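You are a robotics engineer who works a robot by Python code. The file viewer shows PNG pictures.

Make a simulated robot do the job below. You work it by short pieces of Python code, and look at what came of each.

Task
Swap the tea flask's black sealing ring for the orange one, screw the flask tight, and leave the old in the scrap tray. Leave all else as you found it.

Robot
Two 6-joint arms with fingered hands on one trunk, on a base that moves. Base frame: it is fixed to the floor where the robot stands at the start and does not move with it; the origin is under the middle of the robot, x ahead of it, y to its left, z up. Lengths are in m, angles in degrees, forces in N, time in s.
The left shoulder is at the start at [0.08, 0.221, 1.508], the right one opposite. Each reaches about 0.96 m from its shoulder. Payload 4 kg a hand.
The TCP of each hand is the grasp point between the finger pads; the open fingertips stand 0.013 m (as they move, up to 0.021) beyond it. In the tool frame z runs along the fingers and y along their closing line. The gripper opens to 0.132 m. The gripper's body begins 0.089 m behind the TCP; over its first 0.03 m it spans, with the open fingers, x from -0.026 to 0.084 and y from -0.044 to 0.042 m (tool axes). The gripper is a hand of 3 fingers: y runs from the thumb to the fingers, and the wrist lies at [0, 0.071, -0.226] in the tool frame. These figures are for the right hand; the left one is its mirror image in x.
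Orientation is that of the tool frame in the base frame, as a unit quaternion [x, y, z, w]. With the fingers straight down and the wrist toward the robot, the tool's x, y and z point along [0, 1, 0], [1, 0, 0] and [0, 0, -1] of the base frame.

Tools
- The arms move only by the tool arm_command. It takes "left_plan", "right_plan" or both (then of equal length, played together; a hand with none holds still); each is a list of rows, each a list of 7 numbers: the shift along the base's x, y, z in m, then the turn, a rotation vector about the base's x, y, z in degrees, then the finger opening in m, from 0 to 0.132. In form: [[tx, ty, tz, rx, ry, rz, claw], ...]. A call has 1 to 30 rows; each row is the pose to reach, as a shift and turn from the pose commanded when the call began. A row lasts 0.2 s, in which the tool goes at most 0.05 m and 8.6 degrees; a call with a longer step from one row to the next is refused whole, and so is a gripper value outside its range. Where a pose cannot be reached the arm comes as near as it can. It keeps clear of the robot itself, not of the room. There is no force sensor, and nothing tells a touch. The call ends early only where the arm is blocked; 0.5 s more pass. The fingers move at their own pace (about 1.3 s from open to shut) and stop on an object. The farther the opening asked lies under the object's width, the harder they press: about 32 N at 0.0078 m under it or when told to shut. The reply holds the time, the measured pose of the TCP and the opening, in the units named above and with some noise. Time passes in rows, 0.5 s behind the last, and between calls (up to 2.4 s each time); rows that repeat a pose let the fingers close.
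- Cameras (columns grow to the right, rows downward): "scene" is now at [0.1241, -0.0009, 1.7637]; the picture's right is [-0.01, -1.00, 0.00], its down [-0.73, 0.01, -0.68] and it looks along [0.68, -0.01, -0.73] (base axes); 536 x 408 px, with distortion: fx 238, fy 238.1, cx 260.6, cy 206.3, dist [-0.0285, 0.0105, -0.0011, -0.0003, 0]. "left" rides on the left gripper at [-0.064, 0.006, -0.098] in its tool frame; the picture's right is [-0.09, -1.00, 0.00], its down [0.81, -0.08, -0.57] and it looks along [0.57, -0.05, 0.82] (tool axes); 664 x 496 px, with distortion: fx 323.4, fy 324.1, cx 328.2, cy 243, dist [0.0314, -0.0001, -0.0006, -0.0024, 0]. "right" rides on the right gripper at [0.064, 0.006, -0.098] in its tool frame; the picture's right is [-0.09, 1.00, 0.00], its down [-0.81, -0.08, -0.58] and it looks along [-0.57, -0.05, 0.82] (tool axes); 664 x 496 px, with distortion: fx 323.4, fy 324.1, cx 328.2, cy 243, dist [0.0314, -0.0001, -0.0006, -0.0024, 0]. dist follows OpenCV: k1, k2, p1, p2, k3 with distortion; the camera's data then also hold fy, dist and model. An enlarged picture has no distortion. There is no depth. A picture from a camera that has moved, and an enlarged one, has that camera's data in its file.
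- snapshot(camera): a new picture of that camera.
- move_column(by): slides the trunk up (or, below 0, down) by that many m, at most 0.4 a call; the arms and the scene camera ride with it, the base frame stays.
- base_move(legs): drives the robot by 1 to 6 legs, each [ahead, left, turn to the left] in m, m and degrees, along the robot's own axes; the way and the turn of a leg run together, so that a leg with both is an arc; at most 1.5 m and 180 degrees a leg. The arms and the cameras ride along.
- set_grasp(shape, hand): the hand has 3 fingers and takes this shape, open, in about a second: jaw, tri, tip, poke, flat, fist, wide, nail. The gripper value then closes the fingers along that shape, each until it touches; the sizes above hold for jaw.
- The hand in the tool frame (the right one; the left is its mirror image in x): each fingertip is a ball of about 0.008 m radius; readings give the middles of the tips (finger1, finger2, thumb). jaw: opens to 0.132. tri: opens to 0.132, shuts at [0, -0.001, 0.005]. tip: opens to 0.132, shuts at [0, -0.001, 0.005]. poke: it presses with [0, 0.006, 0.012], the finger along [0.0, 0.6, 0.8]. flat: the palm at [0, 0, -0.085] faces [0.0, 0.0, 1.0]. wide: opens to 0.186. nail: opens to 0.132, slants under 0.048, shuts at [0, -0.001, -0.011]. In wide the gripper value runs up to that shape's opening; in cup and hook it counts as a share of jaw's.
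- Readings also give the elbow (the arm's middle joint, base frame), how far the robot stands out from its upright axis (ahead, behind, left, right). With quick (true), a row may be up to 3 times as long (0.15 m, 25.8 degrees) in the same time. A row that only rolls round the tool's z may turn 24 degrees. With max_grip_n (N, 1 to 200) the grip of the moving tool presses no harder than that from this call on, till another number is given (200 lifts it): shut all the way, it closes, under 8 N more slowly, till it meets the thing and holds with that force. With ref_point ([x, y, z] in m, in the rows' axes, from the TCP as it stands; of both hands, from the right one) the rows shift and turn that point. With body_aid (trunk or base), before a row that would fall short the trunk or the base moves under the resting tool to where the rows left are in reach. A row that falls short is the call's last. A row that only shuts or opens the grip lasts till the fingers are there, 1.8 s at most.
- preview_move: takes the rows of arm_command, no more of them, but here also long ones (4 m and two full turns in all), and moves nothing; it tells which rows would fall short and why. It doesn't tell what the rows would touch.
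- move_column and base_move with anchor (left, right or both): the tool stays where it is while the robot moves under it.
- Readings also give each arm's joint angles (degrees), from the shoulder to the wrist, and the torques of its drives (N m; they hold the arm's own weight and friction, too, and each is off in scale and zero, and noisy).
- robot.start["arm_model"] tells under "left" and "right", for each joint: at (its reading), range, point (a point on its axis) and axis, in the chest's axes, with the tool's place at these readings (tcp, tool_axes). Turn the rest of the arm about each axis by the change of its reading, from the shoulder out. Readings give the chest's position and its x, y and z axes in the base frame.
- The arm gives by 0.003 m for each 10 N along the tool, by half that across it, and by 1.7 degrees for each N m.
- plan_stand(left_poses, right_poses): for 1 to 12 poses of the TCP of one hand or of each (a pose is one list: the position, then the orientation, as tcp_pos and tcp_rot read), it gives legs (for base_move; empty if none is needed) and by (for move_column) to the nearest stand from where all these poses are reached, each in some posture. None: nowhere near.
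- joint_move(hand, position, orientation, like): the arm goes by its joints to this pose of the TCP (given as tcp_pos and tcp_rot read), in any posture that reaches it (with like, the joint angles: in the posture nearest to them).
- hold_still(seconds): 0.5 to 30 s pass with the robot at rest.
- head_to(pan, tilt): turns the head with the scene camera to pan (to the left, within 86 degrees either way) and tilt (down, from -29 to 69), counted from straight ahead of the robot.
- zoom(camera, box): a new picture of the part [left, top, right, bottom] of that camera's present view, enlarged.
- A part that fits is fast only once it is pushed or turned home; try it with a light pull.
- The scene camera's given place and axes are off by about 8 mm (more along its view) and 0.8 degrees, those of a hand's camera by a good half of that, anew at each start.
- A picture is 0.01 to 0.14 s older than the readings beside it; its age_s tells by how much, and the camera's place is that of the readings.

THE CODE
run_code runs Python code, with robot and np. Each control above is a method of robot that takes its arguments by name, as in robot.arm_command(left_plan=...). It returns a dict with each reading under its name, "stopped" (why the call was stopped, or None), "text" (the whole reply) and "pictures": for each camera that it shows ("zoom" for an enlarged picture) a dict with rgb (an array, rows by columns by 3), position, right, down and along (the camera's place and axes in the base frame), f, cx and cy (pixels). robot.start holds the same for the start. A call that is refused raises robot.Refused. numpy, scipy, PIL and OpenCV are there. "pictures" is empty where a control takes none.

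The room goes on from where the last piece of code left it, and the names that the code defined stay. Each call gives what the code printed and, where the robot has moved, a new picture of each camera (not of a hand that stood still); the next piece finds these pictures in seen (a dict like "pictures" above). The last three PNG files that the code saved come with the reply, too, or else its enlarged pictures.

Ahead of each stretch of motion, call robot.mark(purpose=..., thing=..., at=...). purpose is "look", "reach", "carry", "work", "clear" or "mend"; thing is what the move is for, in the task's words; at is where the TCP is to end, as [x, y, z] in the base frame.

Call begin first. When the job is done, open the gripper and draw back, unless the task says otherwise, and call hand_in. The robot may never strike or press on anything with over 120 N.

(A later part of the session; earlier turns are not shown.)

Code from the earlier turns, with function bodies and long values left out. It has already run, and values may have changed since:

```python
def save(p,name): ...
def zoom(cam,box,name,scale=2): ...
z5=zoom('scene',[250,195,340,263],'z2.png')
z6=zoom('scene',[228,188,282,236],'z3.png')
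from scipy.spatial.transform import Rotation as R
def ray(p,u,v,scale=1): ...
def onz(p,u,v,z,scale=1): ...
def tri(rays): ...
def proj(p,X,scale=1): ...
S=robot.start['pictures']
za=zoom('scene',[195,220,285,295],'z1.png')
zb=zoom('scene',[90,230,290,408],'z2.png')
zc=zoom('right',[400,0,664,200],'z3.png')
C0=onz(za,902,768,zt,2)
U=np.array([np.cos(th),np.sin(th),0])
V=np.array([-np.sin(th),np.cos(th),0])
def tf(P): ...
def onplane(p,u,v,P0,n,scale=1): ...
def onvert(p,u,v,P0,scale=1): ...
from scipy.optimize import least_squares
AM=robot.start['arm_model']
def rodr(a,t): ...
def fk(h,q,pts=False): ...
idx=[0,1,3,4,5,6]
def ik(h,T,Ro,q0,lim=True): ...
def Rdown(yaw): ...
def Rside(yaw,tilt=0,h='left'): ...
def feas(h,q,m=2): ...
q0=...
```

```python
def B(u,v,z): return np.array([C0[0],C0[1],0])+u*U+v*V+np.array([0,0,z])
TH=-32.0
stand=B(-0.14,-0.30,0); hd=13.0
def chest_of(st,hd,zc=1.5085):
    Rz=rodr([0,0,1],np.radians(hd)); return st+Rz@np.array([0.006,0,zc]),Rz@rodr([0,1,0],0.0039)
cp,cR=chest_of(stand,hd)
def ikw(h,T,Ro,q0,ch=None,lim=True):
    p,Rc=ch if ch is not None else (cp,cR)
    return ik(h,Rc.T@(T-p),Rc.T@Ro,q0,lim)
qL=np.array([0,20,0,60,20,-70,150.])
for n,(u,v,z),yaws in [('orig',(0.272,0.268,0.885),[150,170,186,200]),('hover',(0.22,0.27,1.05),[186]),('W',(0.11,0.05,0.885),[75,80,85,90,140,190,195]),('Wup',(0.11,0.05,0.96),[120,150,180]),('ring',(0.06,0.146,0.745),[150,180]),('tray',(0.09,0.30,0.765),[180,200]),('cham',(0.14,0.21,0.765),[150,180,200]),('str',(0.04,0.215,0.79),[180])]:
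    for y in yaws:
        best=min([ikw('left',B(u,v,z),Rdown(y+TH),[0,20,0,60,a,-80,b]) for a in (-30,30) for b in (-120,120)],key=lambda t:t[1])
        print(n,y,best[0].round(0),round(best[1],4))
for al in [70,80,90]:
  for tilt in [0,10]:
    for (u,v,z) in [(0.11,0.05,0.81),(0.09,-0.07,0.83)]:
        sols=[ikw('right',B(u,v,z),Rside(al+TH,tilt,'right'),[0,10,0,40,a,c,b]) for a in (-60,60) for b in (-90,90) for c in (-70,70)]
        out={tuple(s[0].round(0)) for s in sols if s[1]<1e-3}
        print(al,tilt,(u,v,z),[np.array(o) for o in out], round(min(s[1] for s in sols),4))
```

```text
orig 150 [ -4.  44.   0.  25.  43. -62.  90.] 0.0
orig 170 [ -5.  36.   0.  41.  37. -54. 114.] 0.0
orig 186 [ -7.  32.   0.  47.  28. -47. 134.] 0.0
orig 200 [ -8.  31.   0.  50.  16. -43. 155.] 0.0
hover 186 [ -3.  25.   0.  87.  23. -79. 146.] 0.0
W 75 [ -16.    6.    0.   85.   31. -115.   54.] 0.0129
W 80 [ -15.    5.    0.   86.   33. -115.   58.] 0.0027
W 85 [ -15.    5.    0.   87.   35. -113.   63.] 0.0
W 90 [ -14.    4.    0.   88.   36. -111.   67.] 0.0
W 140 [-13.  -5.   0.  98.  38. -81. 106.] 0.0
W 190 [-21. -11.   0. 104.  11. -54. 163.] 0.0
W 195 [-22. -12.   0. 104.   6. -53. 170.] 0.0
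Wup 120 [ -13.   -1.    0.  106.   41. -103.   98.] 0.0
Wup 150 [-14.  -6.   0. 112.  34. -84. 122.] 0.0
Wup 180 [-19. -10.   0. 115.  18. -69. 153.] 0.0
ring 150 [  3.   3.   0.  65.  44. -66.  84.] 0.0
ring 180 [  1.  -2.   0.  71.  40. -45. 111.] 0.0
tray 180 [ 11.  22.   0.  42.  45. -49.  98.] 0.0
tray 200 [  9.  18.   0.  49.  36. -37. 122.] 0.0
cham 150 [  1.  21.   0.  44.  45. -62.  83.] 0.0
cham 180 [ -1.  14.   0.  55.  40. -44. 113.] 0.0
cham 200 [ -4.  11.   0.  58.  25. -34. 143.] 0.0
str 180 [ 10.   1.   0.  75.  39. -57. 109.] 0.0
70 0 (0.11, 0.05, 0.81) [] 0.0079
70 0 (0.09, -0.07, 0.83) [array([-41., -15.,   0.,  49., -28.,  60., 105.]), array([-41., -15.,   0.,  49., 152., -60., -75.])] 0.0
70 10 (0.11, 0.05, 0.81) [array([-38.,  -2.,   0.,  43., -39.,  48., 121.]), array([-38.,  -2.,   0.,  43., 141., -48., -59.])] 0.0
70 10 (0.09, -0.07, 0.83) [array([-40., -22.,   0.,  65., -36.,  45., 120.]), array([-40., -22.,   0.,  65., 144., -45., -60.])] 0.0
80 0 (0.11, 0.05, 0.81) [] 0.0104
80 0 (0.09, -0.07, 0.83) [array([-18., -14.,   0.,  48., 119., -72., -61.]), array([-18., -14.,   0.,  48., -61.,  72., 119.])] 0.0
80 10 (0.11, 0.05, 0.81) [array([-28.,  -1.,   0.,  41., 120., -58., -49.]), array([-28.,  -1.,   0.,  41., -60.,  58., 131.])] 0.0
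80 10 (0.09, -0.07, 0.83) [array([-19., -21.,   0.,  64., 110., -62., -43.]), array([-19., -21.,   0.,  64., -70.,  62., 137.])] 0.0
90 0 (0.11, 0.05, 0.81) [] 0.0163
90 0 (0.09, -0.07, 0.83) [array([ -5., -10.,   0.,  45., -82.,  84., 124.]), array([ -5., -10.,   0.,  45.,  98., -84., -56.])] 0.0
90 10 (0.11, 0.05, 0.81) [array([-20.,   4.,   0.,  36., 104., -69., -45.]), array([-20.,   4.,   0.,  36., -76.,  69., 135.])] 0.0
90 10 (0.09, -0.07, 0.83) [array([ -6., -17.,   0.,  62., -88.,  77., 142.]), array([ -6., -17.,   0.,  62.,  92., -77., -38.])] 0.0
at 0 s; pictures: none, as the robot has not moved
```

```python
stand=B(-0.125,-0.30,0); hd=18.0
cp,cR=chest_of(stand,hd)
ch0=(np.array(robot.start['chest position']),np.array(robot.start['chest axes']).T)
def boxd(p,lo,hi):
    d=np.maximum(np.maximum(np.array(lo)-p,p-np.array(hi)),0); return np.linalg.norm(d)
def cyld(p,c,r,z0,z1):
    return np.hypot(max(np.hypot(p[0]-c[0],p[1]-c[1])-r,0),max(z0-p[2],p[2]-z1,0))
def boardd(p):
    a=np.array([0.018,0.738]);b=np.array([0.162,1.005]);q=p[1:];t=np.clip((q-a)@(b-a)/((b-a)@(b-a)),0,1)
    return np.hypot(np.linalg.norm(q-a-t*(b-a)),max(0.21-p[0],p[0]-0.625,0))
OBS={'board':boardd,'table':lambda p:boxd(p,[0,0,0.71],[1.3,0.46,0.738]),'wall':lambda p:0.465-p[1],'sill':lambda p:boxd(p,[0.14,0.39,0.89],[1.7,0.6,0.94]),
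 'cab':lambda p:boxd(p,[-1.2,0.07,0],[-0.13,0.47,0.77]),'bowls':lambda p:boxd(p,[-1.0,0.11,0],[-0.23,0.47,0.85]),'tray':lambda p:boxd(p,[0.04,0.25,0.73],[0.163,0.37,0.765]),
 'flask':lambda p:cyld(p,(0.272,0.268),0.03,0.738,0.945)}
def spheres(h,T,Ro,g=0.132):
    s=1 if h=='right' else -1;w=g/2+0.008
    L=[((0.012,w,0.005),0.009),((-0.012,w,0.005),0.009),((0,-w,0.004),0.009),((0.012,w*0.8+0.012,-0.035),0.013),((-0.012,w*0.8+0.012,-0.035),0.013),((0,-w*0.8-0.012,-0.035),0.013),
       ((0,0.04,-0.08),0.025),((0,-0.04,-0.08),0.018),((0,0,-0.135),0.046),((0.068*s,0.006,-0.108),0.024),((0,0.035,-0.183),0.045),((0,0.071,-0.226),0.062)]
    return [(T+Ro@np.array(c),r) for c,r in L]
def clear(h,T,Ro,g=0.132,elbow=None,skip=()):
    sp=spheres(h,T,Ro,g)
    if elbow is not None:
        w=sp[-1][0]; sp+= [(w+(elbow-w)*t,0.055) for t in (0.25,0.5,0.75,1)]
    best=(9,'',0)
    for i,(c,r) in enumerate(sp):
        p=tf(c)
        for n,f in OBS.items():
            if n in skip: continue
            d=f(p)-r
            if d<best[0]: best=(round(d,3),n,i)
    return best
def fkw(h,q,ch):
    T,Ro,P=fk(h,q,True);return ch[0]+ch[1]@T,ch[1]@Ro,ch[0]+ch[1]@P[3]
qLr,e=ikw('left',B(0.225,0.265,1.05),Rdown(180+TH),[0,20,0,60,30,-80,120]);print(qLr.round(0),e)
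qRa,e=ikw('right',B(0.092,-0.05,0.832),Rside(80+TH,4,'right'),[-20,-10,0,45,-60,70,120]);print(qRa.round(0),e)
qRb,e=ikw('right',B(0.092,-0.05,0.832),Rside(80+TH,4,'right'),[-20,-10,0,45,120,-70,-60]);print(qRb.round(0),e)
print(ikw('right',B(0.11,0.05,0.825),Rside(80+TH,4,'right'),qRb))
for h,q1 in [('left',qLr),('right',qRa),('right',qRb)]:
    q0=np.array(AM[h]['at']);print(h)
    for t in np.linspace(0,1,11):
        T,Ro,el=fkw(h,q0+(q1-q0)*t,ch0);print('  ',round(t,1),T,tf(T),clear(h,T,Ro,elbow=el))
```

```text
[ -8.  27.   0.  84.  26. -80. 140.] 2.00116792176517e-12
[-24. -18.   0.  56. -54.  62. 123.] 1.0178852784688822e-14
[-24. -18.   0.  56. 126. -62. -57.] 2.4876127374612563e-13
(array([-27.109 ,  -2.9463,   0.    ,  41.4161, 128.3811, -60.2324, -58.1882]), np.float64(6.300547956412345e-10))
left
   0.0 [0.7248 0.2213 0.9808] [-0.0207  0.3232  0.9808] (np.float64(0.087), 'wall', 0)
   0.1 [0.7346 0.224  0.9904] [-0.0137  0.3307  0.9904] (np.float64(0.071), 'wall', 0)
   0.2 [0.7389 0.2254 0.9998] [-0.0109  0.3342  0.9998] (np.float64(0.061), 'wall', 0)
   0.3 [0.7379 0.2246 1.0081] [-0.0113  0.333   1.0081] (np.float64(0.058), 'wall', 0)
   0.4 [0.7324 0.2204 1.0149] [-0.0137  0.3265  1.0149] (np.float64(0.064), 'wall', 0)
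   0.5 [0.7233 0.2121 1.0202] [-0.017   0.3146  1.0202] (np.float64(0.076), 'wall', 1)
   0.6 [0.7117 0.1988 1.0243] [-0.0199  0.2972  1.0243] (np.float64(0.093), 'wall', 1)
   0.7 [0.6984 0.1803 1.0282] [-0.0213  0.2745  1.0282] (np.float64(0.12), 'wall', 1)
   0.8 [0.6846 0.1565 1.0328] [-0.0205  0.247   1.0328] (np.float64(0.154), 'wall', 1)
   0.9 [0.6708 0.128  1.0397] [-0.017   0.2155  1.0397] (np.float64(0.156), 'board', 2)
   1.0 [0.6578 0.0956 1.05  ] [-0.0109  0.1811  1.05  ] (np.float64(0.147), 'board', 2)
right
   0.0 [ 0.6566 -0.2211  0.9708] [ 0.1559 -0.0881  0.9708] (np.float64(0.149), 'board', 0)
   0.1 [ 0.6783 -0.2363  0.9041] [ 0.1824 -0.0895  0.9041] (np.float64(0.132), 'board', 0)
   0.2 [ 0.6944 -0.2435  0.86  ] [ 0.1999 -0.0871  0.86  ] (np.float64(0.123), 'board', 0)
   0.3 [ 0.701  -0.2388  0.8338] [ 0.203  -0.0796  0.8338] (np.float64(0.096), 'table', 2)
   0.4 [ 0.695  -0.2213  0.82  ] [ 0.1886 -0.0679  0.82  ] (np.float64(0.066), 'table', 2)
   0.5 [ 0.6744 -0.1927  0.8136] [ 0.1559 -0.0546  0.8136] (np.float64(0.035), 'table', 2)
   0.6 [ 0.6381 -0.156   0.8112] [ 0.1057 -0.0427  0.8112] (np.float64(0.007), 'table', 2)
   0.7 [ 0.5859 -0.1148  0.8111] [ 0.0396 -0.0354  0.8111] (np.float64(0.008), 'table', 2)
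   0.8 [ 0.5174 -0.0727  0.8133] [-0.0408 -0.036   0.8133] (np.float64(0.068), 'cab', 2)
   0.9 [ 0.4324 -0.0342  0.8195] [-0.1333 -0.0484  0.8195] (np.float64(0.065), 'cab', 2)
   1.0 [ 0.331 -0.005  0.832] [-0.2347 -0.0774  0.832 ] (np.float64(0.116), 'cab', 2)
right
   0.0 [ 0.6566 -0.2211  0.9708] [ 0.1559 -0.0881  0.9708] (np.float64(0.149), 'board', 0)
   0.1 [ 0.6268 -0.1373  0.9164] [ 0.0863 -0.0328  0.9164] (np.float64(0.1), 'board', 0)
   0.2 [ 0.591  -0.061   0.8802] [0.0155 0.0129 0.8802] (np.float64(0.125), 'board', 1)
   0.3 [0.5527 0.0032 0.8596] [-0.051   0.0471  0.8596] (np.float64(0.089), 'cab', 2)
   0.4 [0.5149 0.0519 0.8506] [-0.1089  0.0683  0.8506] (np.float64(0.064), 'cab', 2)
   0.5 [0.4794 0.0834 0.8489] [-0.1557  0.0762  0.8489] (np.float64(0.045), 'bowls', 2)
   0.6 [0.4472 0.0971 0.8503] [-0.1903  0.0707  0.8503] (np.float64(0.04), 'bowls', 2)
   0.7 [0.4177 0.0935 0.8511] [-0.2134  0.0521  0.8511] (np.float64(0.047), 'bowls', 2)
   0.8 [0.3897 0.0741 0.8489] [-0.2268  0.0208  0.8489] (np.float64(0.066), 'bowls', 2)
   0.9 [0.3615 0.0405 0.8425] [-0.233  -0.0226  0.8425] (np.float64(0.088), 'cab', 2)
   1.0 [ 0.331 -0.005  0.832] [-0.2347 -0.0774  0.832 ] (np.float64(0.116), 'cab', 2)
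at 0 s; pictures: none, as the robot has not moved
```

```python
from scipy.spatial.transform import Slerp
cmd={}
def meas(r,h): return np.array(r[h+'_tcp_pos']),R.from_quat(r[h+'_tcp_rot']).as_matrix()
def setcmd(r,hs=('left','right'),g=None):
    for h in hs:
        p,Ro=meas(r,h); cmd[h]=[p,Ro,cmd[h][2] if h in cmd else 0.132]
setcmd(robot.start)
last=robot.start
def torows(h,poses):
    p0,R0,_=cmd[h]
    return [list(map(float,np.r_[p-p0,np.degrees(R.from_matrix(Ro@R0.T).as_rotvec()),g])) for p,Ro,g in poses]
def steps(h,poses):
    pp=[cmd[h]]+list(poses)
    return max(np.linalg.norm(b[0]-a[0]) for a,b in zip(pp,pp[1:])),max(np.degrees(R.from_matrix(b[1]@a[1].T).magnitude()) for a,b in zip(pp,pp[1:]))
def show(r):
    for h in ('left','right'):
        p,Ro=meas(r,h);d=R.from_matrix(Ro@cmd[h][1].T).as_rotvec()
        print(h,'uvz',tf(p),'err mm',((p-cmd[h][0])*1000).round(1),'deg',np.degrees(d).round(2),'w',r[h+'_gripper_width'],'q',np.array(r[h+'_joint angles']).round(0),'tq',np.array(r[h+'_joint torques']))
    print('t',r['time'],'chest',r['chest position'],'stopped',r['stopped'])
def go(left=None,right=None,quiet=False,**kw):
    global last
    a={}
    if left is not None and right is not None:
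        n=max(len(left),len(right)); left=list(left)+[left[-1]]*(n-len(left)); right=list(right)+[right[-1]]*(n-len(right))
    if left is not None: a['left_plan']=torows('left',left)
    if right is not None: a['right_plan']=torows('right',right)
    r=robot.arm_command(**a,**kw); last=r
    if left is not None: cmd['left']=list(left[-1])
    if right is not None: cmd['right']=list(right[-1])
    if not quiet or r['stopped']: show(r)
    if r['stopped']: print(r['text'])
    return r
def pv(left=None,right=None):
    a={}
    if left is not None and right is not None:
        n=max(len(left),len(right)); left=list(left)+[left[-1]]*(n-len(left)); right=list(right)+[right[-1]]*(n-len(right))
    if left is not None: a['left_plan']=torows('left',left)
    if right is not None: a['right_plan']=torows('right',right)
    r=robot.preview_move(**a); print(r['text']); return r
def resample(fun,n,M=400):
    ts=np.linspace(0,1,M);P=[fun(t) for t in ts]
    d=np.r_[0,np.cumsum([max(np.linalg.norm(b[0]-a[0])/0.05,np.degrees(R.from_matrix(b[1]@a[1].T).magnitude())/8.6) for a,b in zip(P,P[1:])])]
    print('min rows',d[-1])
    s=np.linspace(0,1,n+1)[1:]
    return [fun(np.interp(x*d[-1],d,ts)) for x in s]
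def jpath(h,q1,g1,stag=0):
    q0=np.array(AM[h]['at']);T0,R0,_=fkw(h,q0,ch0);dp=cmd[h][0]-T0;dR=R.from_matrix(cmd[h][1]@R0.T).as_rotvec();g0=cmd[h][2]
    def fun(t):
        a=t+stag*t*(1-t);b=t-stag*t*(1-t)
        q=q0+(q1-q0)*np.array([a,a,a,a,b,b,b]);T,Ro,el=fkw(h,q,ch0)
        return (T+dp*(1-t),R.from_rotvec(dR*(1-t)).as_matrix()@Ro,g0+(g1-g0)*min(1,2*t))
    return fun
qRb,e=ikw('right',B(0.09,-0.06,0.85),Rside(80+TH,4,'right'),qRb)
PL=resample(jpath('left',qLr,0.09),22);PR=resample(jpath('right',qRb,0.095,0.8),22)
for a,b in zip(PL,PR): print(a[0],clear('left',*a),b[0],clear('right',*b))
print(steps('left',PL),steps('right',PR))
pv(PL,PR);
```

```text
min rows 15.925974861764528
min rows 20.926423760397896
[0.7333 0.223  0.982 ] (np.float64(0.078), 'wall', 0) [ 0.6318 -0.2032  0.9324] (np.float64(0.131), 'board', 0)
[0.7372 0.2242 0.9866] (np.float64(0.072), 'wall', 0) [ 0.6021 -0.1851  0.8999] (np.float64(0.129), 'board', 0)
[0.7399 0.2251 0.9911] (np.float64(0.068), 'wall', 0) [ 0.5703 -0.1673  0.8694] (np.float64(0.118), 'table', 0)
[0.7414 0.2257 0.9956] (np.float64(0.065), 'wall', 0) [ 0.5365 -0.1497  0.841 ] (np.float64(0.092), 'table', 0)
[0.7418 0.2258 0.9998] (np.float64(0.064), 'wall', 0) [ 0.5008 -0.1321  0.8149] (np.float64(0.07), 'table', 0)
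[0.7411 0.2253 1.0038] (np.float64(0.065), 'wall', 0) [ 0.4636 -0.1145  0.7912] (np.float64(0.059), 'table', 0)
[0.7394 0.2243 1.0074] (np.float64(0.068), 'wall', 0) [ 0.4248 -0.0966  0.7703] (np.float64(0.08), 'table', 0)
[0.7368 0.2225 1.0107] (np.float64(0.073), 'wall', 0) [ 0.3848 -0.0781  0.7525] (np.float64(0.112), 'table', 4)
[0.7334 0.2198 1.0137] (np.float64(0.079), 'wall', 0) [ 0.3438 -0.0585  0.7385] (np.float64(0.126), 'cab', 0)
[0.7293 0.2163 1.0163] (np.float64(0.086), 'wall', 1) [ 0.3024 -0.0371  0.7291] (np.float64(0.132), 'cab', 0)
[0.7246 0.2118 1.0187] (np.float64(0.093), 'wall', 1) [ 0.2618 -0.0132  0.726 ] (np.float64(0.135), 'cab', 0)
[0.7193 0.2062 1.0208] (np.float64(0.1), 'wall', 1) [0.231  0.0092 0.7306] (np.float64(0.135), 'cab', 0)
[0.7136 0.1997 1.0228] (np.float64(0.108), 'wall', 1) [0.2122 0.0279 0.7407] (np.float64(0.132), 'cab', 0)
[0.7076 0.192  1.0246] (np.float64(0.118), 'wall', 1) [0.2036 0.0426 0.7542] (np.float64(0.129), 'cab', 0)
[0.7014 0.1833 1.0265] (np.float64(0.13), 'wall', 1) [0.2035 0.0528 0.7695] (np.float64(0.126), 'cab', 0)
[0.6951 0.1735 1.0286] (np.float64(0.143), 'wall', 1) [0.2105 0.0584 0.7855] (np.float64(0.126), 'cab', 0)
[0.6887 0.1627 1.0308] (np.float64(0.158), 'wall', 1) [0.223  0.059  0.8011] (np.float64(0.13), 'cab', 0)
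[0.6822 0.1509 1.0335] (np.float64(0.174), 'wall', 9) [0.2396 0.0546 0.8155] (np.float64(0.135), 'cab', 1)
[0.6759 0.1382 1.0366] (np.float64(0.177), 'wall', 9) [0.2591 0.0453 0.8281] (np.float64(0.137), 'cab', 2)
[0.6697 0.1247 1.0403] (np.float64(0.174), 'board', 2) [0.2801 0.0311 0.8384] (np.float64(0.136), 'cab', 2)
[0.6637 0.1104 1.0447] (np.float64(0.17), 'board', 2) [0.3014 0.0125 0.8458] (np.float64(0.137), 'cab', 2)
[0.6578 0.0956 1.05  ] (np.float64(0.166), 'board', 2) [ 0.3221 -0.0099  0.85  ] (np.float64(0.141), 'cab', 2)
(np.float64(0.016818629577910933), np.float64(6.225188419407946)) (np.float64(0.04755357519857482), np.float64(8.177390218718058))
every row is in reach
left fingertips at the last pose, as now bent (base frame): [[0.618, 0.159, 1.046], [0.6, 0.144, 1.046], [0.705, 0.037, 1.047]]
right fingertips at the last pose, as now bent (base frame): [[0.361, -0.071, 0.864], [0.36, -0.072, 0.841], [0.285, 0.057, 0.853]]
at 0 s; pictures: scene
```

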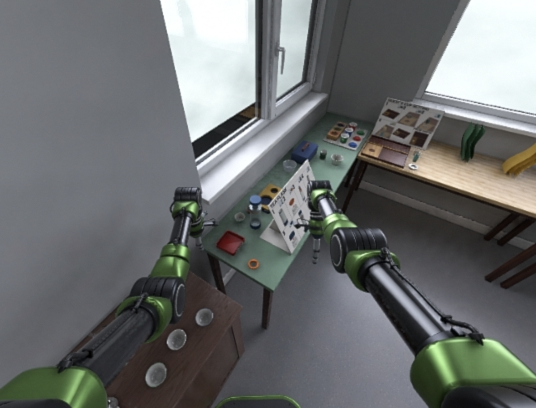

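```python
def straight(h,fun):
    p0=fun(0)[0];p1=fun(1)[0]
    return lambda t:(p0+(p1-p0)*t,fun(t)[1],fun(t)[2])
PL=resample(straight('left',jpath('left',qLr,0.09)),19);PR=resample(straight('right',jpath('right',qRb,0.095,0.0)),19)
qa=np.array(AM['left']['at']);qb=np.array(AM['right']['at'])
for a,b in zip(PL,PR):
    qa,ea=ikw('left',a[0],a[1],qa,ch0);qb,eb=ikw('right',b[0],b[1],qb,ch0)
    print(qa.round(0),round(ea,3),clear('left',*a),qb.round(0),round(eb,3),clear('right',*b))
print(steps('left',PL),steps('right',PR))
pv(PL,PR);
```

```text
min rows 15.925974861764528
min rows 14.12146784151814
[  -1.   35.    0.   59.    2. -103.    8.] 0.0 (np.float64(0.089), 'wall', 0) [   1.   52.    0.   23.    3. -115.   -5.] 0.006 (np.float64(0.145), 'board', 0)
[  -2.   33.    0.   63.    3. -103.   17.] 0.0 (np.float64(0.093), 'wall', 0) [   3.   50.    0.   25.    7. -115.   -9.] 0.014 (np.float64(0.147), 'board', 0)
[  -4.   31.    0.   66.    4. -102.   25.] 0.0 (np.float64(0.099), 'wall', 0) [   4.   48.    0.   27.   11. -115.  -13.] 0.021 (np.float64(0.151), 'board', 0)
[  -5.   30.    0.   69.    6. -101.   33.] 0.0 (np.float64(0.106), 'wall', 0) [   6.   45.    0.   29.   15. -115.  -18.] 0.027 (np.float64(0.158), 'board', 0)
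[ -6.  29.   0.  71.   7. -99.  41.] 0.0 (np.float64(0.114), 'wall', 0) [   7.   41.    0.   33.   20. -115.  -21.] 0.03 (np.float64(0.167), 'board', 0)
[ -7.  28.   0.  72.   8. -98.  50.] 0.0 (np.float64(0.122), 'wall', 0) [   9.   36.    0.   37.   25. -115.  -24.] 0.032 (np.float64(0.177), 'board', 1)
[ -8.  28.   0.  74.   9. -96.  57.] 0.0 (np.float64(0.132), 'wall', 0) [  10.   31.    0.   44.   30. -115.  -26.] 0.032 (np.float64(0.187), 'board', 1)
[ -9.  28.   0.  75.  10. -95.  65.] 0.0 (np.float64(0.142), 'wall', 0) [  11.   25.    0.   50.   36. -115.  -27.] 0.028 (np.float64(0.186), 'table', 1)
[ -9.  28.   0.  76.  12. -93.  73.] 0.0 (np.float64(0.151), 'wall', 1) [  12.   19.    0.   55.   41. -115.  -28.] 0.022 (np.float64(0.181), 'table', 1)
[-10.  28.   0.  77.  13. -92.  80.] 0.0 (np.float64(0.158), 'wall', 1) [  14.   15.    0.   59.   46. -115.  -29.] 0.012 (np.float64(0.177), 'table', 1)
[-10.  28.   0.  77.  14. -90.  88.] 0.0 (np.float64(0.166), 'wall', 1) [  15.   11.    0.   61.   51. -115.  -30.] 0.001 (np.float64(0.171), 'table', 1)
[-10.  28.   0.  78.  15. -89.  95.] 0.0 (np.float64(0.174), 'wall', 1) [  16.    7.    0.   61.   56. -112.  -32.] 0.0 (np.float64(0.167), 'table', 1)
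[-10.  28.   0.  79.  16. -87. 102.] 0.0 (np.float64(0.182), 'board', 5) [  16.    3.    0.   61.   61. -109.  -34.] 0.0 (np.float64(0.165), 'table', 1)
[-10.  28.   0.  80.  18. -86. 108.] 0.0 (np.float64(0.178), 'board', 5) [  16.   -2.    0.   62.   67. -105.  -36.] 0.0 (np.float64(0.166), 'table', 1)
[-10.  28.   0.  80.  19. -85. 115.] 0.0 (np.float64(0.175), 'board', 5) [  15.   -6.    0.   62.   73. -101.  -38.] 0.0 (np.float64(0.171), 'table', 1)
[-10.  28.   0.  81.  21. -84. 122.] 0.0 (np.float64(0.171), 'board', 2) [ 12. -11.   0.  62.  79. -95. -40.] 0.0 (np.float64(0.165), 'cab', 2)
[ -9.  27.   0.  82.  22. -82. 128.] 0.0 (np.float64(0.169), 'board', 2) [  7. -15.   0.  63.  88. -87. -42.] 0.0 (np.float64(0.157), 'cab', 2)
[ -8.  27.   0.  83.  24. -81. 134.] 0.0 (np.float64(0.167), 'board', 2) [ -3. -19.   0.  63. 100. -76. -46.] 0.0 (np.float64(0.149), 'cab', 2)
[ -8.  27.   0.  84.  26. -80. 140.] 0.0 (np.float64(0.166), 'board', 2) [-24. -22.   0.  64. 124. -60. -54.] 0.0 (np.float64(0.141), 'cab', 2)
(np.float64(0.008629398482054875), np.float64(7.207945264330473)) (np.float64(0.02643221705450278), np.float64(6.391337301450445))
right hand would fall short: row 1, 2, 3, 4, 5, 6, 7, 8, 9, 10, 11, 12, 13, 14, 15, 16, 17, 18, 19 (row 1: joint 5 at its end (1 is at the shoulder); short by 0.015 m and 6.0 degrees; another posture of the arm reaches the last pose; with body_aid the robot looks for a place from which the rows are in reach)
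left fingertips at the last pose, as now bent (base frame): [[0.618, 0.159, 1.046], [0.6, 0.144, 1.046], [0.705, 0.037, 1.047]]
right fingertips at the last pose, as now bent (base frame): [[0.361, -0.071, 0.864], [0.36, -0.072, 0.841], [0.285, 0.057, 0.853]]
at 0 s; pictures: scene
```

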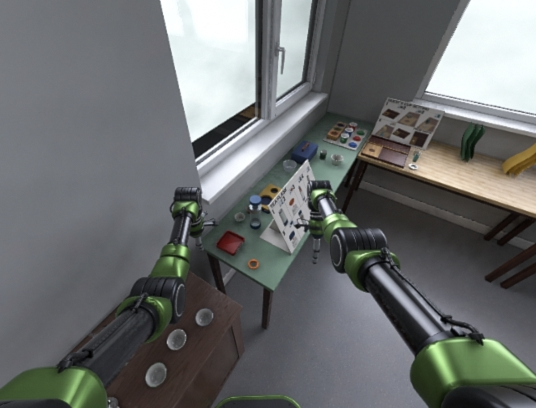

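```python
PL=resample(straight('left',jpath('left',qLr,0.09)),19);PR=resample(jpath('right',qRb,0.095,0.35),19)
for b in PR: print(b[0],clear('right',*b))
print(steps('left',PL),steps('right',PR))
pv(PL,PR);
```

```text
min rows 15.925974861764528
min rows 16.92497580087311
[ 0.6401 -0.1947  0.9366] (np.float64(0.123), 'board', 0)
[ 0.6188 -0.1677  0.9084] (np.float64(0.114), 'board', 0)
[ 0.5954 -0.1404  0.8821] (np.float64(0.121), 'board', 0)
[ 0.5699 -0.113   0.858 ] (np.float64(0.103), 'table', 1)
[ 0.5425 -0.0853  0.8364] (np.float64(0.08), 'table', 1)
[ 0.5132 -0.0576  0.8175] (np.float64(0.061), 'table', 1)
[ 0.4822 -0.0297  0.8019] (np.float64(0.058), 'table', 1)
[ 0.4494 -0.0019  0.7902] (np.float64(0.049), 'cab', 0)
[0.4154 0.0254 0.7834] (np.float64(0.032), 'cab', 0)
[0.3847 0.0485 0.7827] (np.float64(0.034), 'cab', 0)
[0.3597 0.0657 0.7871] (np.float64(0.04), 'cab', 0)
[0.3405 0.0767 0.7952] (np.float64(0.047), 'cab', 1)
[0.3271 0.0815 0.8055] (np.float64(0.058), 'cab', 1)
[0.3189 0.0799 0.8167] (np.float64(0.072), 'cab', 1)
[0.3152 0.0723 0.8275] (np.float64(0.09), 'cab', 1)
[0.3147 0.0589 0.8369] (np.float64(0.103), 'cab', 2)
[0.3165 0.0403 0.8441] (np.float64(0.114), 'cab', 2)
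[0.3193 0.0171 0.8486] (np.float64(0.127), 'cab', 2)
[ 0.3221 -0.0099  0.85  ] (np.float64(0.141), 'cab', 2)
(np.float64(0.008629398482054875), np.float64(7.207945264330473)) (np.float64(0.044532525707304885), np.float64(7.6567550411773135))
every row is in reach
left fingertips at the last pose, as now bent (base frame): [[0.618, 0.159, 1.046], [0.6, 0.144, 1.046], [0.705, 0.037, 1.047]]
right fingertips at the last pose, as now bent (base frame): [[0.361, -0.071, 0.864], [0.36, -0.072, 0.841], [0.285, 0.057, 0.853]]
at 0 s; pictures: scene
```

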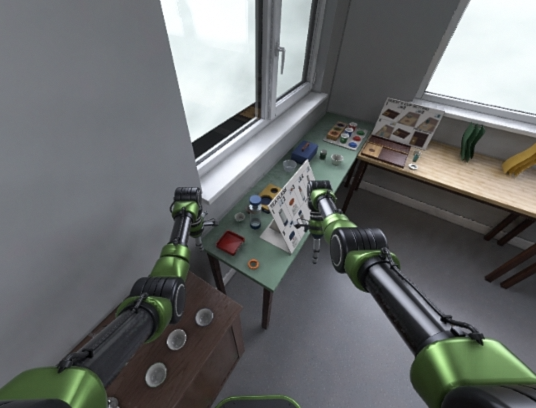

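```python
PR=resample(jpath('right',qRb,0.095,0.5),19)
print(min(clear('right',*b) for b in PR),steps('right',PR))
r=robot.preview_move(left_plan=torows('left',PL),right_plan=torows('right',PR))
assert 'every row is in reach' in r['text'] and steps('right',PR)[1]<8.5 and steps('right',PR)[0]<0.05
robot.mark(purpose='reach',thing='tea flask',at=list(map(float,PL[-1][0])))
r=go(PL,PR)
print(r['text'])
```

```text
min rows 18.215124025332997
(np.float64(0.046), 'table', 1) (np.float64(0.04792700129302728), np.float64(8.240689781365969))
left uvz [-0.0125  0.1794  1.0503] err mm [-2.3 -0.6  0.3] deg [-0.08  0.22  0.24] w 0.0885 q [ -8.  26.   0.  85.  26. -80. 141.] tq [-0.17 17.64 -1.92  9.24  0.36  0.32 -0.02]
right uvz [-0.2401 -0.0864  0.8529] err mm [-0.4  0.1  2.9] deg [-0.17  0.23 -0.14] w 0.0941 q [-25. -24.   0.  66. 124. -59. -54.] tq [-1.07 -1.99 -1.44  6.33  0.37 -0.87 -0.15]
t 5.3 chest [0.0039, -0.0019, 1.5076] stopped None
time: 5.3
left_tcp_pos: [0.6555, 0.095, 1.0503]
left_tcp_rot: [-0.344, 0.939, 0.0, -0.002]
left_gripper_width: 0.0885
left_shape: jaw
left_fingertips: [[-0.0127, 0.0526, 0.0055], [0.0122, 0.0523, 0.0052], [-0.0003, -0.054, 0.0041]]
left_joint angles: [-7.6, 26.5, 0.0, 84.7, 26.1, -80.5, 140.6]
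left_joint torques: [-0.17, 17.64, -1.92, 9.24, 0.36, 0.32, -0.02]
left_elbow: [0.2758, 0.1941, 1.1915]
right_tcp_pos: [0.3217, -0.0098, 0.8529]
right_tcp_rot: [0.708, 0.189, 0.657, -0.175]
right_gripper_width: 0.0941
right_shape: jaw
right_fingertips: [[0.0118, 0.0556, 0.0052], [-0.0125, 0.0556, 0.0052], [-0.0005, -0.0578, 0.0034]]
right_joint angles: [-24.9, -23.5, 0.0, 65.8, 124.3, -58.8, -53.6]
right_joint torques: [-1.07, -1.99, -1.44, 6.33, 0.37, -0.87, -0.15]
right_elbow: [-0.0224, -0.2716, 1.149]
left joints allow a turn about the tool's z of: [70.0, -30.0]
right joints allow a turn about the tool's z of: [40.0, -60.0]
trunk travel left (down, up): [-0.76, 0.08]
robot x, y, heading: [-0.0012, 0.0021, -0.3]
stands out: [0.727, 0.29, 0.301, 0.342]
chest position: [0.0039, -0.0019, 1.5076]
chest axes: [[1.0, 0.0, -0.0017], [0.0, 1.0, 0.0002], [0.0017, -0.0002, 1.0]]
head pan, tilt: [-0.6, 46.6]
at 5 s; pictures: scene, right, left
```

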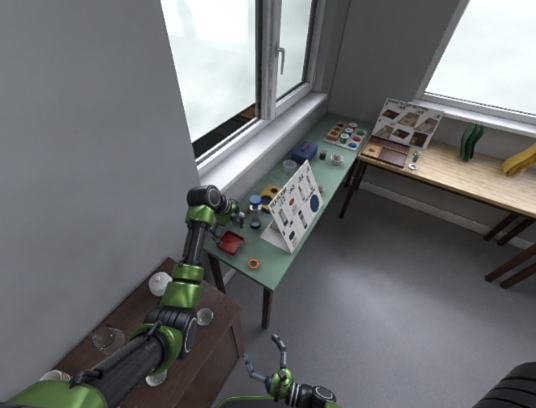

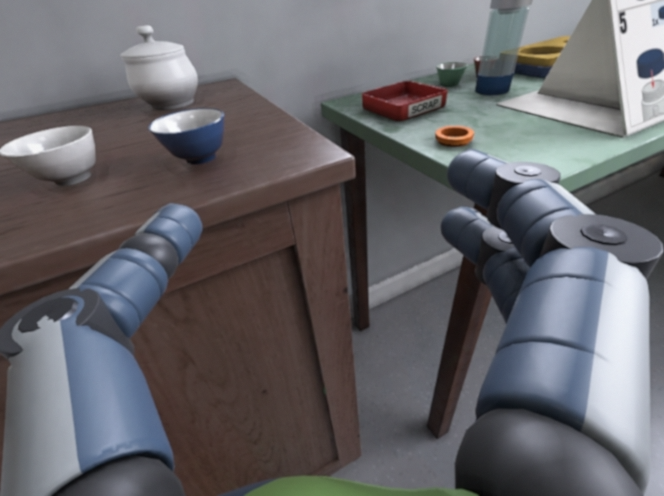

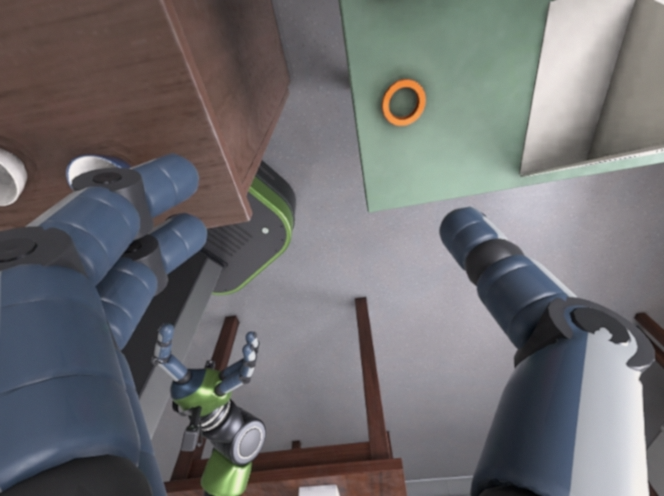

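```python
P1=dict(seen)
zf=zoom('scene',[255,155,345,258],'z1.png',2)
zg=zoom('right',[400,0,560,160],'z2.png',2)
zh=zoom('left',[340,50,560,220],'z3.png',2)
```

```text
at 5 s; pictures: z1.png, z2.png, z3.png
```

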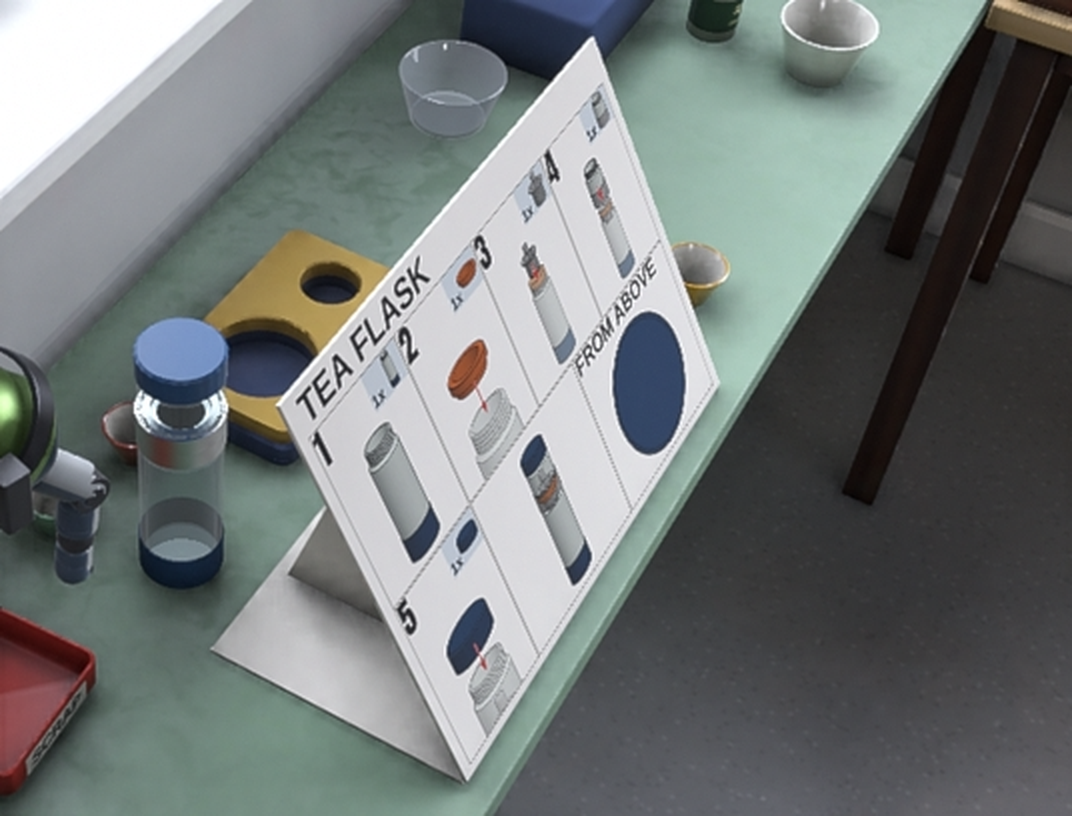

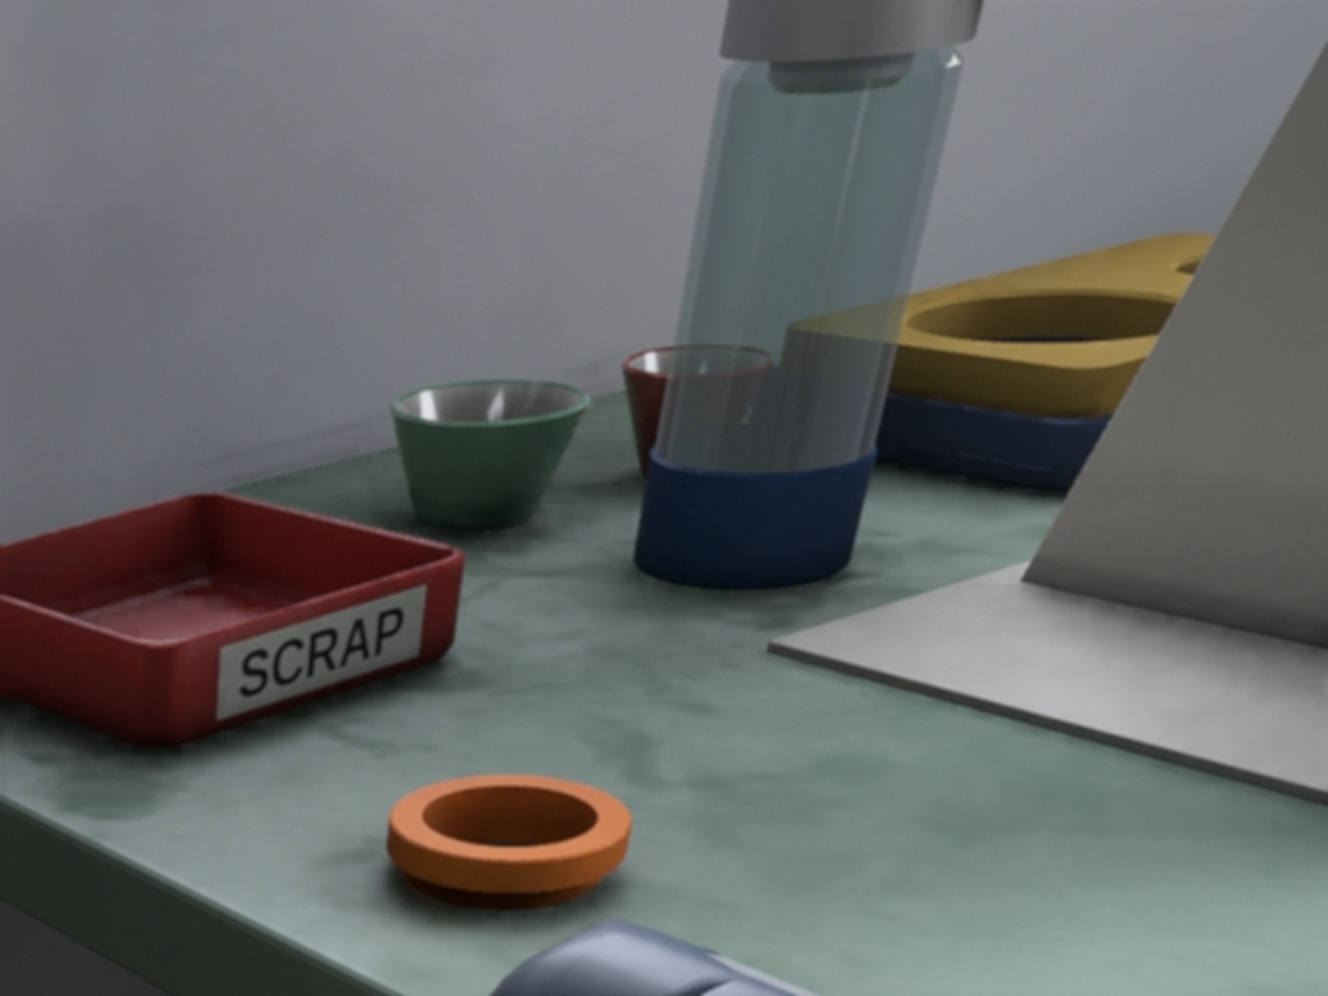

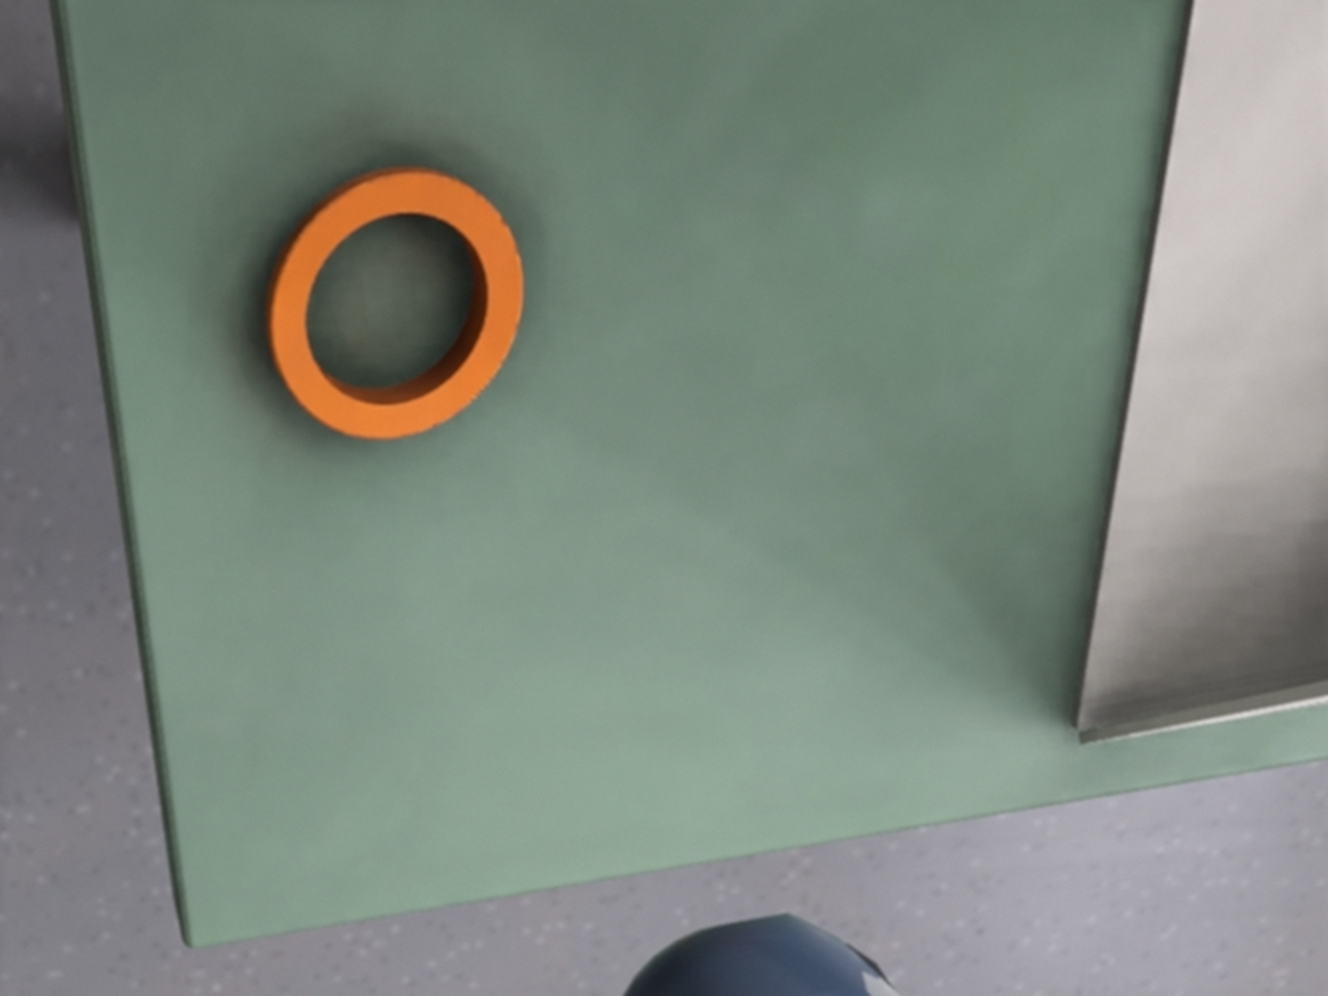

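```python
X,e=tri([ray(zh,397,308,2),ray(zg,510,817,2)]);print('ring top',tf(X),e)
X,e=tri([ray(zh,397,308,2),ray(zg,510,817,2),ray(za,682,476,2)]);print('ring top 3',tf(X),e)
X,e=tri([ray(P1['left'],551,1),ray(zg,769,646,2)]);print('board plate corner',tf(X),e)
X,e=tri([ray(zh,1080,735,2),ray(P1['right'],626,135)]);print('board front corner',tf(X),e)
X,e=tri([ray(zh,1080,735,2),ray(zc,193,145,2)]);print('board front corner',tf(X),e)
X,e=tri([ray(zh,190,945,2),ray(za,902,768,2)]);print('table corner',tf(X),e)
X,e=tri([ray(P1['left'],251,217),ray(P1['right'],353,158)]);print('cab corner',tf(X),e)
for z in (0.73,0.74):
    print(z,'table corner',tf(onz(zh,190,945,z,2)),tf(onz(zh,65,0,z,2)),tf(onz(zh,1327,757,z,2)),'flask by right',tf(onz(zg,743,562,z,2)))
print('green cup',tf(tri([ray(zg,490,402,2),ray(z6,279,484,2)])[0]),'red',tf(tri([ray(zg,700,361,2),ray(z6,442,352,2)])[0]))
print('collar bottom',tf(tri([ray(zg,848,45,2),ray(z6,542,383,2)])[0]))
```

```text
ring top [0.0691 0.1382 0.7436] [0.00015714970767829876, 0.0001571497076782908]
ring top 3 [0.0669 0.1413 0.7445] [0.0032378879850645417, 0.00404900932336051, 0.007047858285084892]
board plate corner [0.2225 0.1977 0.7324] [0.00025365046402726, 0.00025365046402726064]
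board front corner [0.2156 0.0086 0.7361] [0.0010149169986582345, 0.0010149169986581842]
board front corner [0.2216 0.0021 0.7228] [7.268746572913771e-05, 7.268746572918454e-05]
table corner [ 0.005  -0.0003  0.7332] [0.0031356094649973064, 0.0031356094649973615]
cab corner [-0.139   0.0607  0.7974] [0.0006187193863449899, 0.0006187193863449794]
0.73 table corner [ 0.0077 -0.0041  0.73  ] [0.0151 0.2033 0.73  ] [ 0.2749 -0.0122  0.73  ] flask by right [0.2822 0.257  0.73  ]
0.74 table corner [0.0076 0.0018 0.74  ] [0.0147 0.2042 0.74  ] [ 0.2684 -0.0061  0.74  ] flask by right [0.2533 0.2348 0.74  ]
green cup [0.2704 0.3608 0.7605] red [0.3464 0.3466 0.7612]
collar bottom [0.2809 0.2648 0.8538]
at 5 s; pictures: none, as the robot has not moved
```

```python
zt=0.731
stand=B(-0.118,-0.305,0)
a=np.radians(hd); d=rodr([0,0,1],-a/2)@stand/(np.sin(a/2)/(a/2))
print(stand,d)
robot.mark(purpose='reach',thing='tea flask',at=list(map(float,B(0.232,0.26,1.05))))
r=robot.base_move(legs=[[float(d[0]),float(d[1]),hd]]); last=r
setcmd(r); show(r); print(r['text'])
```

```text
[ 0.3094 -0.2599  0.    ] [ 0.266  -0.3063  0.    ]
left uvz [0.2344 0.2574 1.0505] err mm [0. 0. 0.] deg [0. 0. 0.] w 0.0885 q [ -8.  26.   0.  85.  26. -80. 141.] tq [-0.37 18.72 -1.94  8.85  0.43  0.58  0.1 ]
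right uvz [ 0.0987 -0.067   0.8541] err mm [0. 0. 0.] deg [0. 0. 0.] w 0.0941 q [-25. -23.   0.  65. 125. -59. -54.] tq [-0.06 -0.98 -1.52  5.88  0.17 -0.98 -0.16]
t 8.7 chest [0.3136, -0.2594, 1.5073] stopped None
time: 8.7
left_tcp_pos: [0.9062, 0.0303, 1.0505]
left_tcp_rot: [-0.482, 0.876, -0.001, -0.002]
left_gripper_width: 0.0885
left_shape: jaw
left_fingertips: [[-0.0127, 0.0526, 0.0055], [0.0122, 0.0523, 0.0052], [-0.0003, -0.054, 0.0041]]
left_joint angles: [-7.6, 26.4, 0.0, 84.7, 26.1, -80.5, 140.6]
left_joint torques: [-0.37, 18.72, -1.94, 8.85, 0.43, 0.58, 0.1]
left_elbow: [0.5192, 0.0107, 1.1879]
right_tcp_pos: [0.6193, -0.1729, 0.8541]
right_tcp_rot: [0.669, 0.294, 0.624, -0.275]
right_gripper_width: 0.0941
right_shape: jaw
right_fingertips: [[0.0118, 0.0556, 0.0052], [-0.0125, 0.0556, 0.0052], [-0.0005, -0.0578, 0.0034]]
right_joint angles: [-25.2, -23.4, 0.0, 65.4, 125.0, -59.1, -54.1]
right_joint torques: [-0.06, -0.98, -1.52, 5.88, 0.17, -0.98, -0.16]
right_elbow: [0.3749, -0.5234, 1.148]
trunk travel left (down, up): [-0.76, 0.08]
robot x, y, heading: [0.3084, -0.2602, 17.6]
stands out: [0.726, 0.29, 0.302, 0.342]
chest position: [0.3136, -0.2594, 1.5073]
chest axes: [[0.9531, 0.3028, -0.0012], [-0.3028, 0.9531, -0.0001], [0.0012, 0.0005, 1.0]]
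head pan, tilt: [-0.6, 46.6]
at 9 s; pictures: scene, right, left
```

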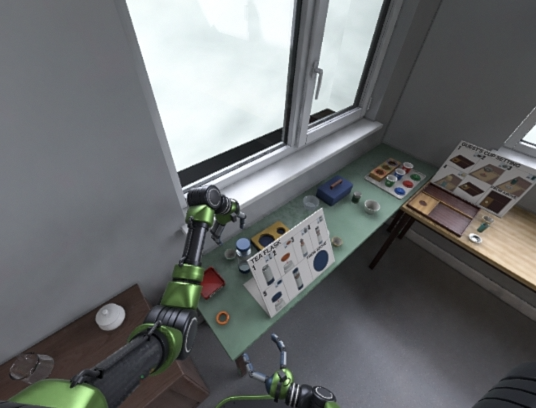

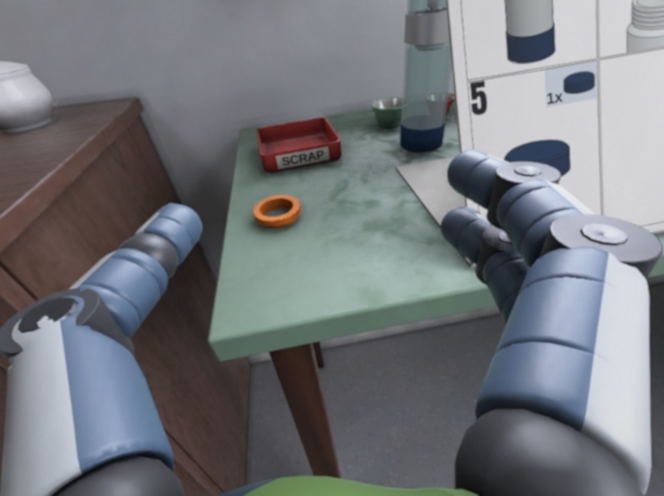

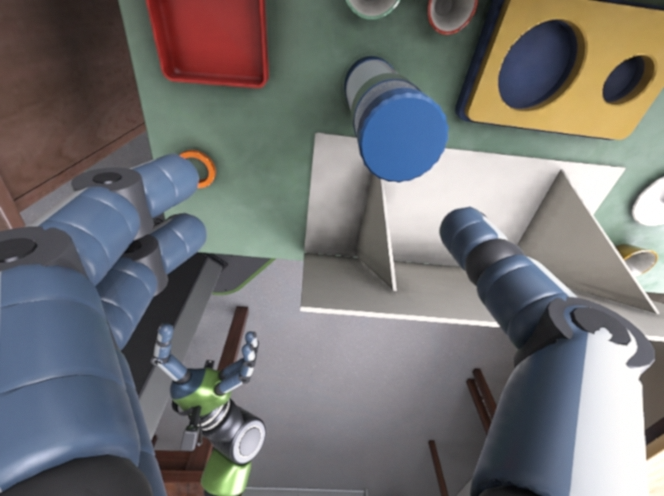

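```python
P2=dict(seen)
cp,cR=np.array(last['chest position']),np.array(last['chest axes']).T
zi=zoom('left',[310,45,490,190],'z1.png',2)
zj=zoom('right',[360,0,500,160],'z2.png',2)
zk=zoom('scene',[245,205,340,320],'z3.png',3)
```

```text
at 9 s; pictures: z1.png, z2.png, z3.png
```

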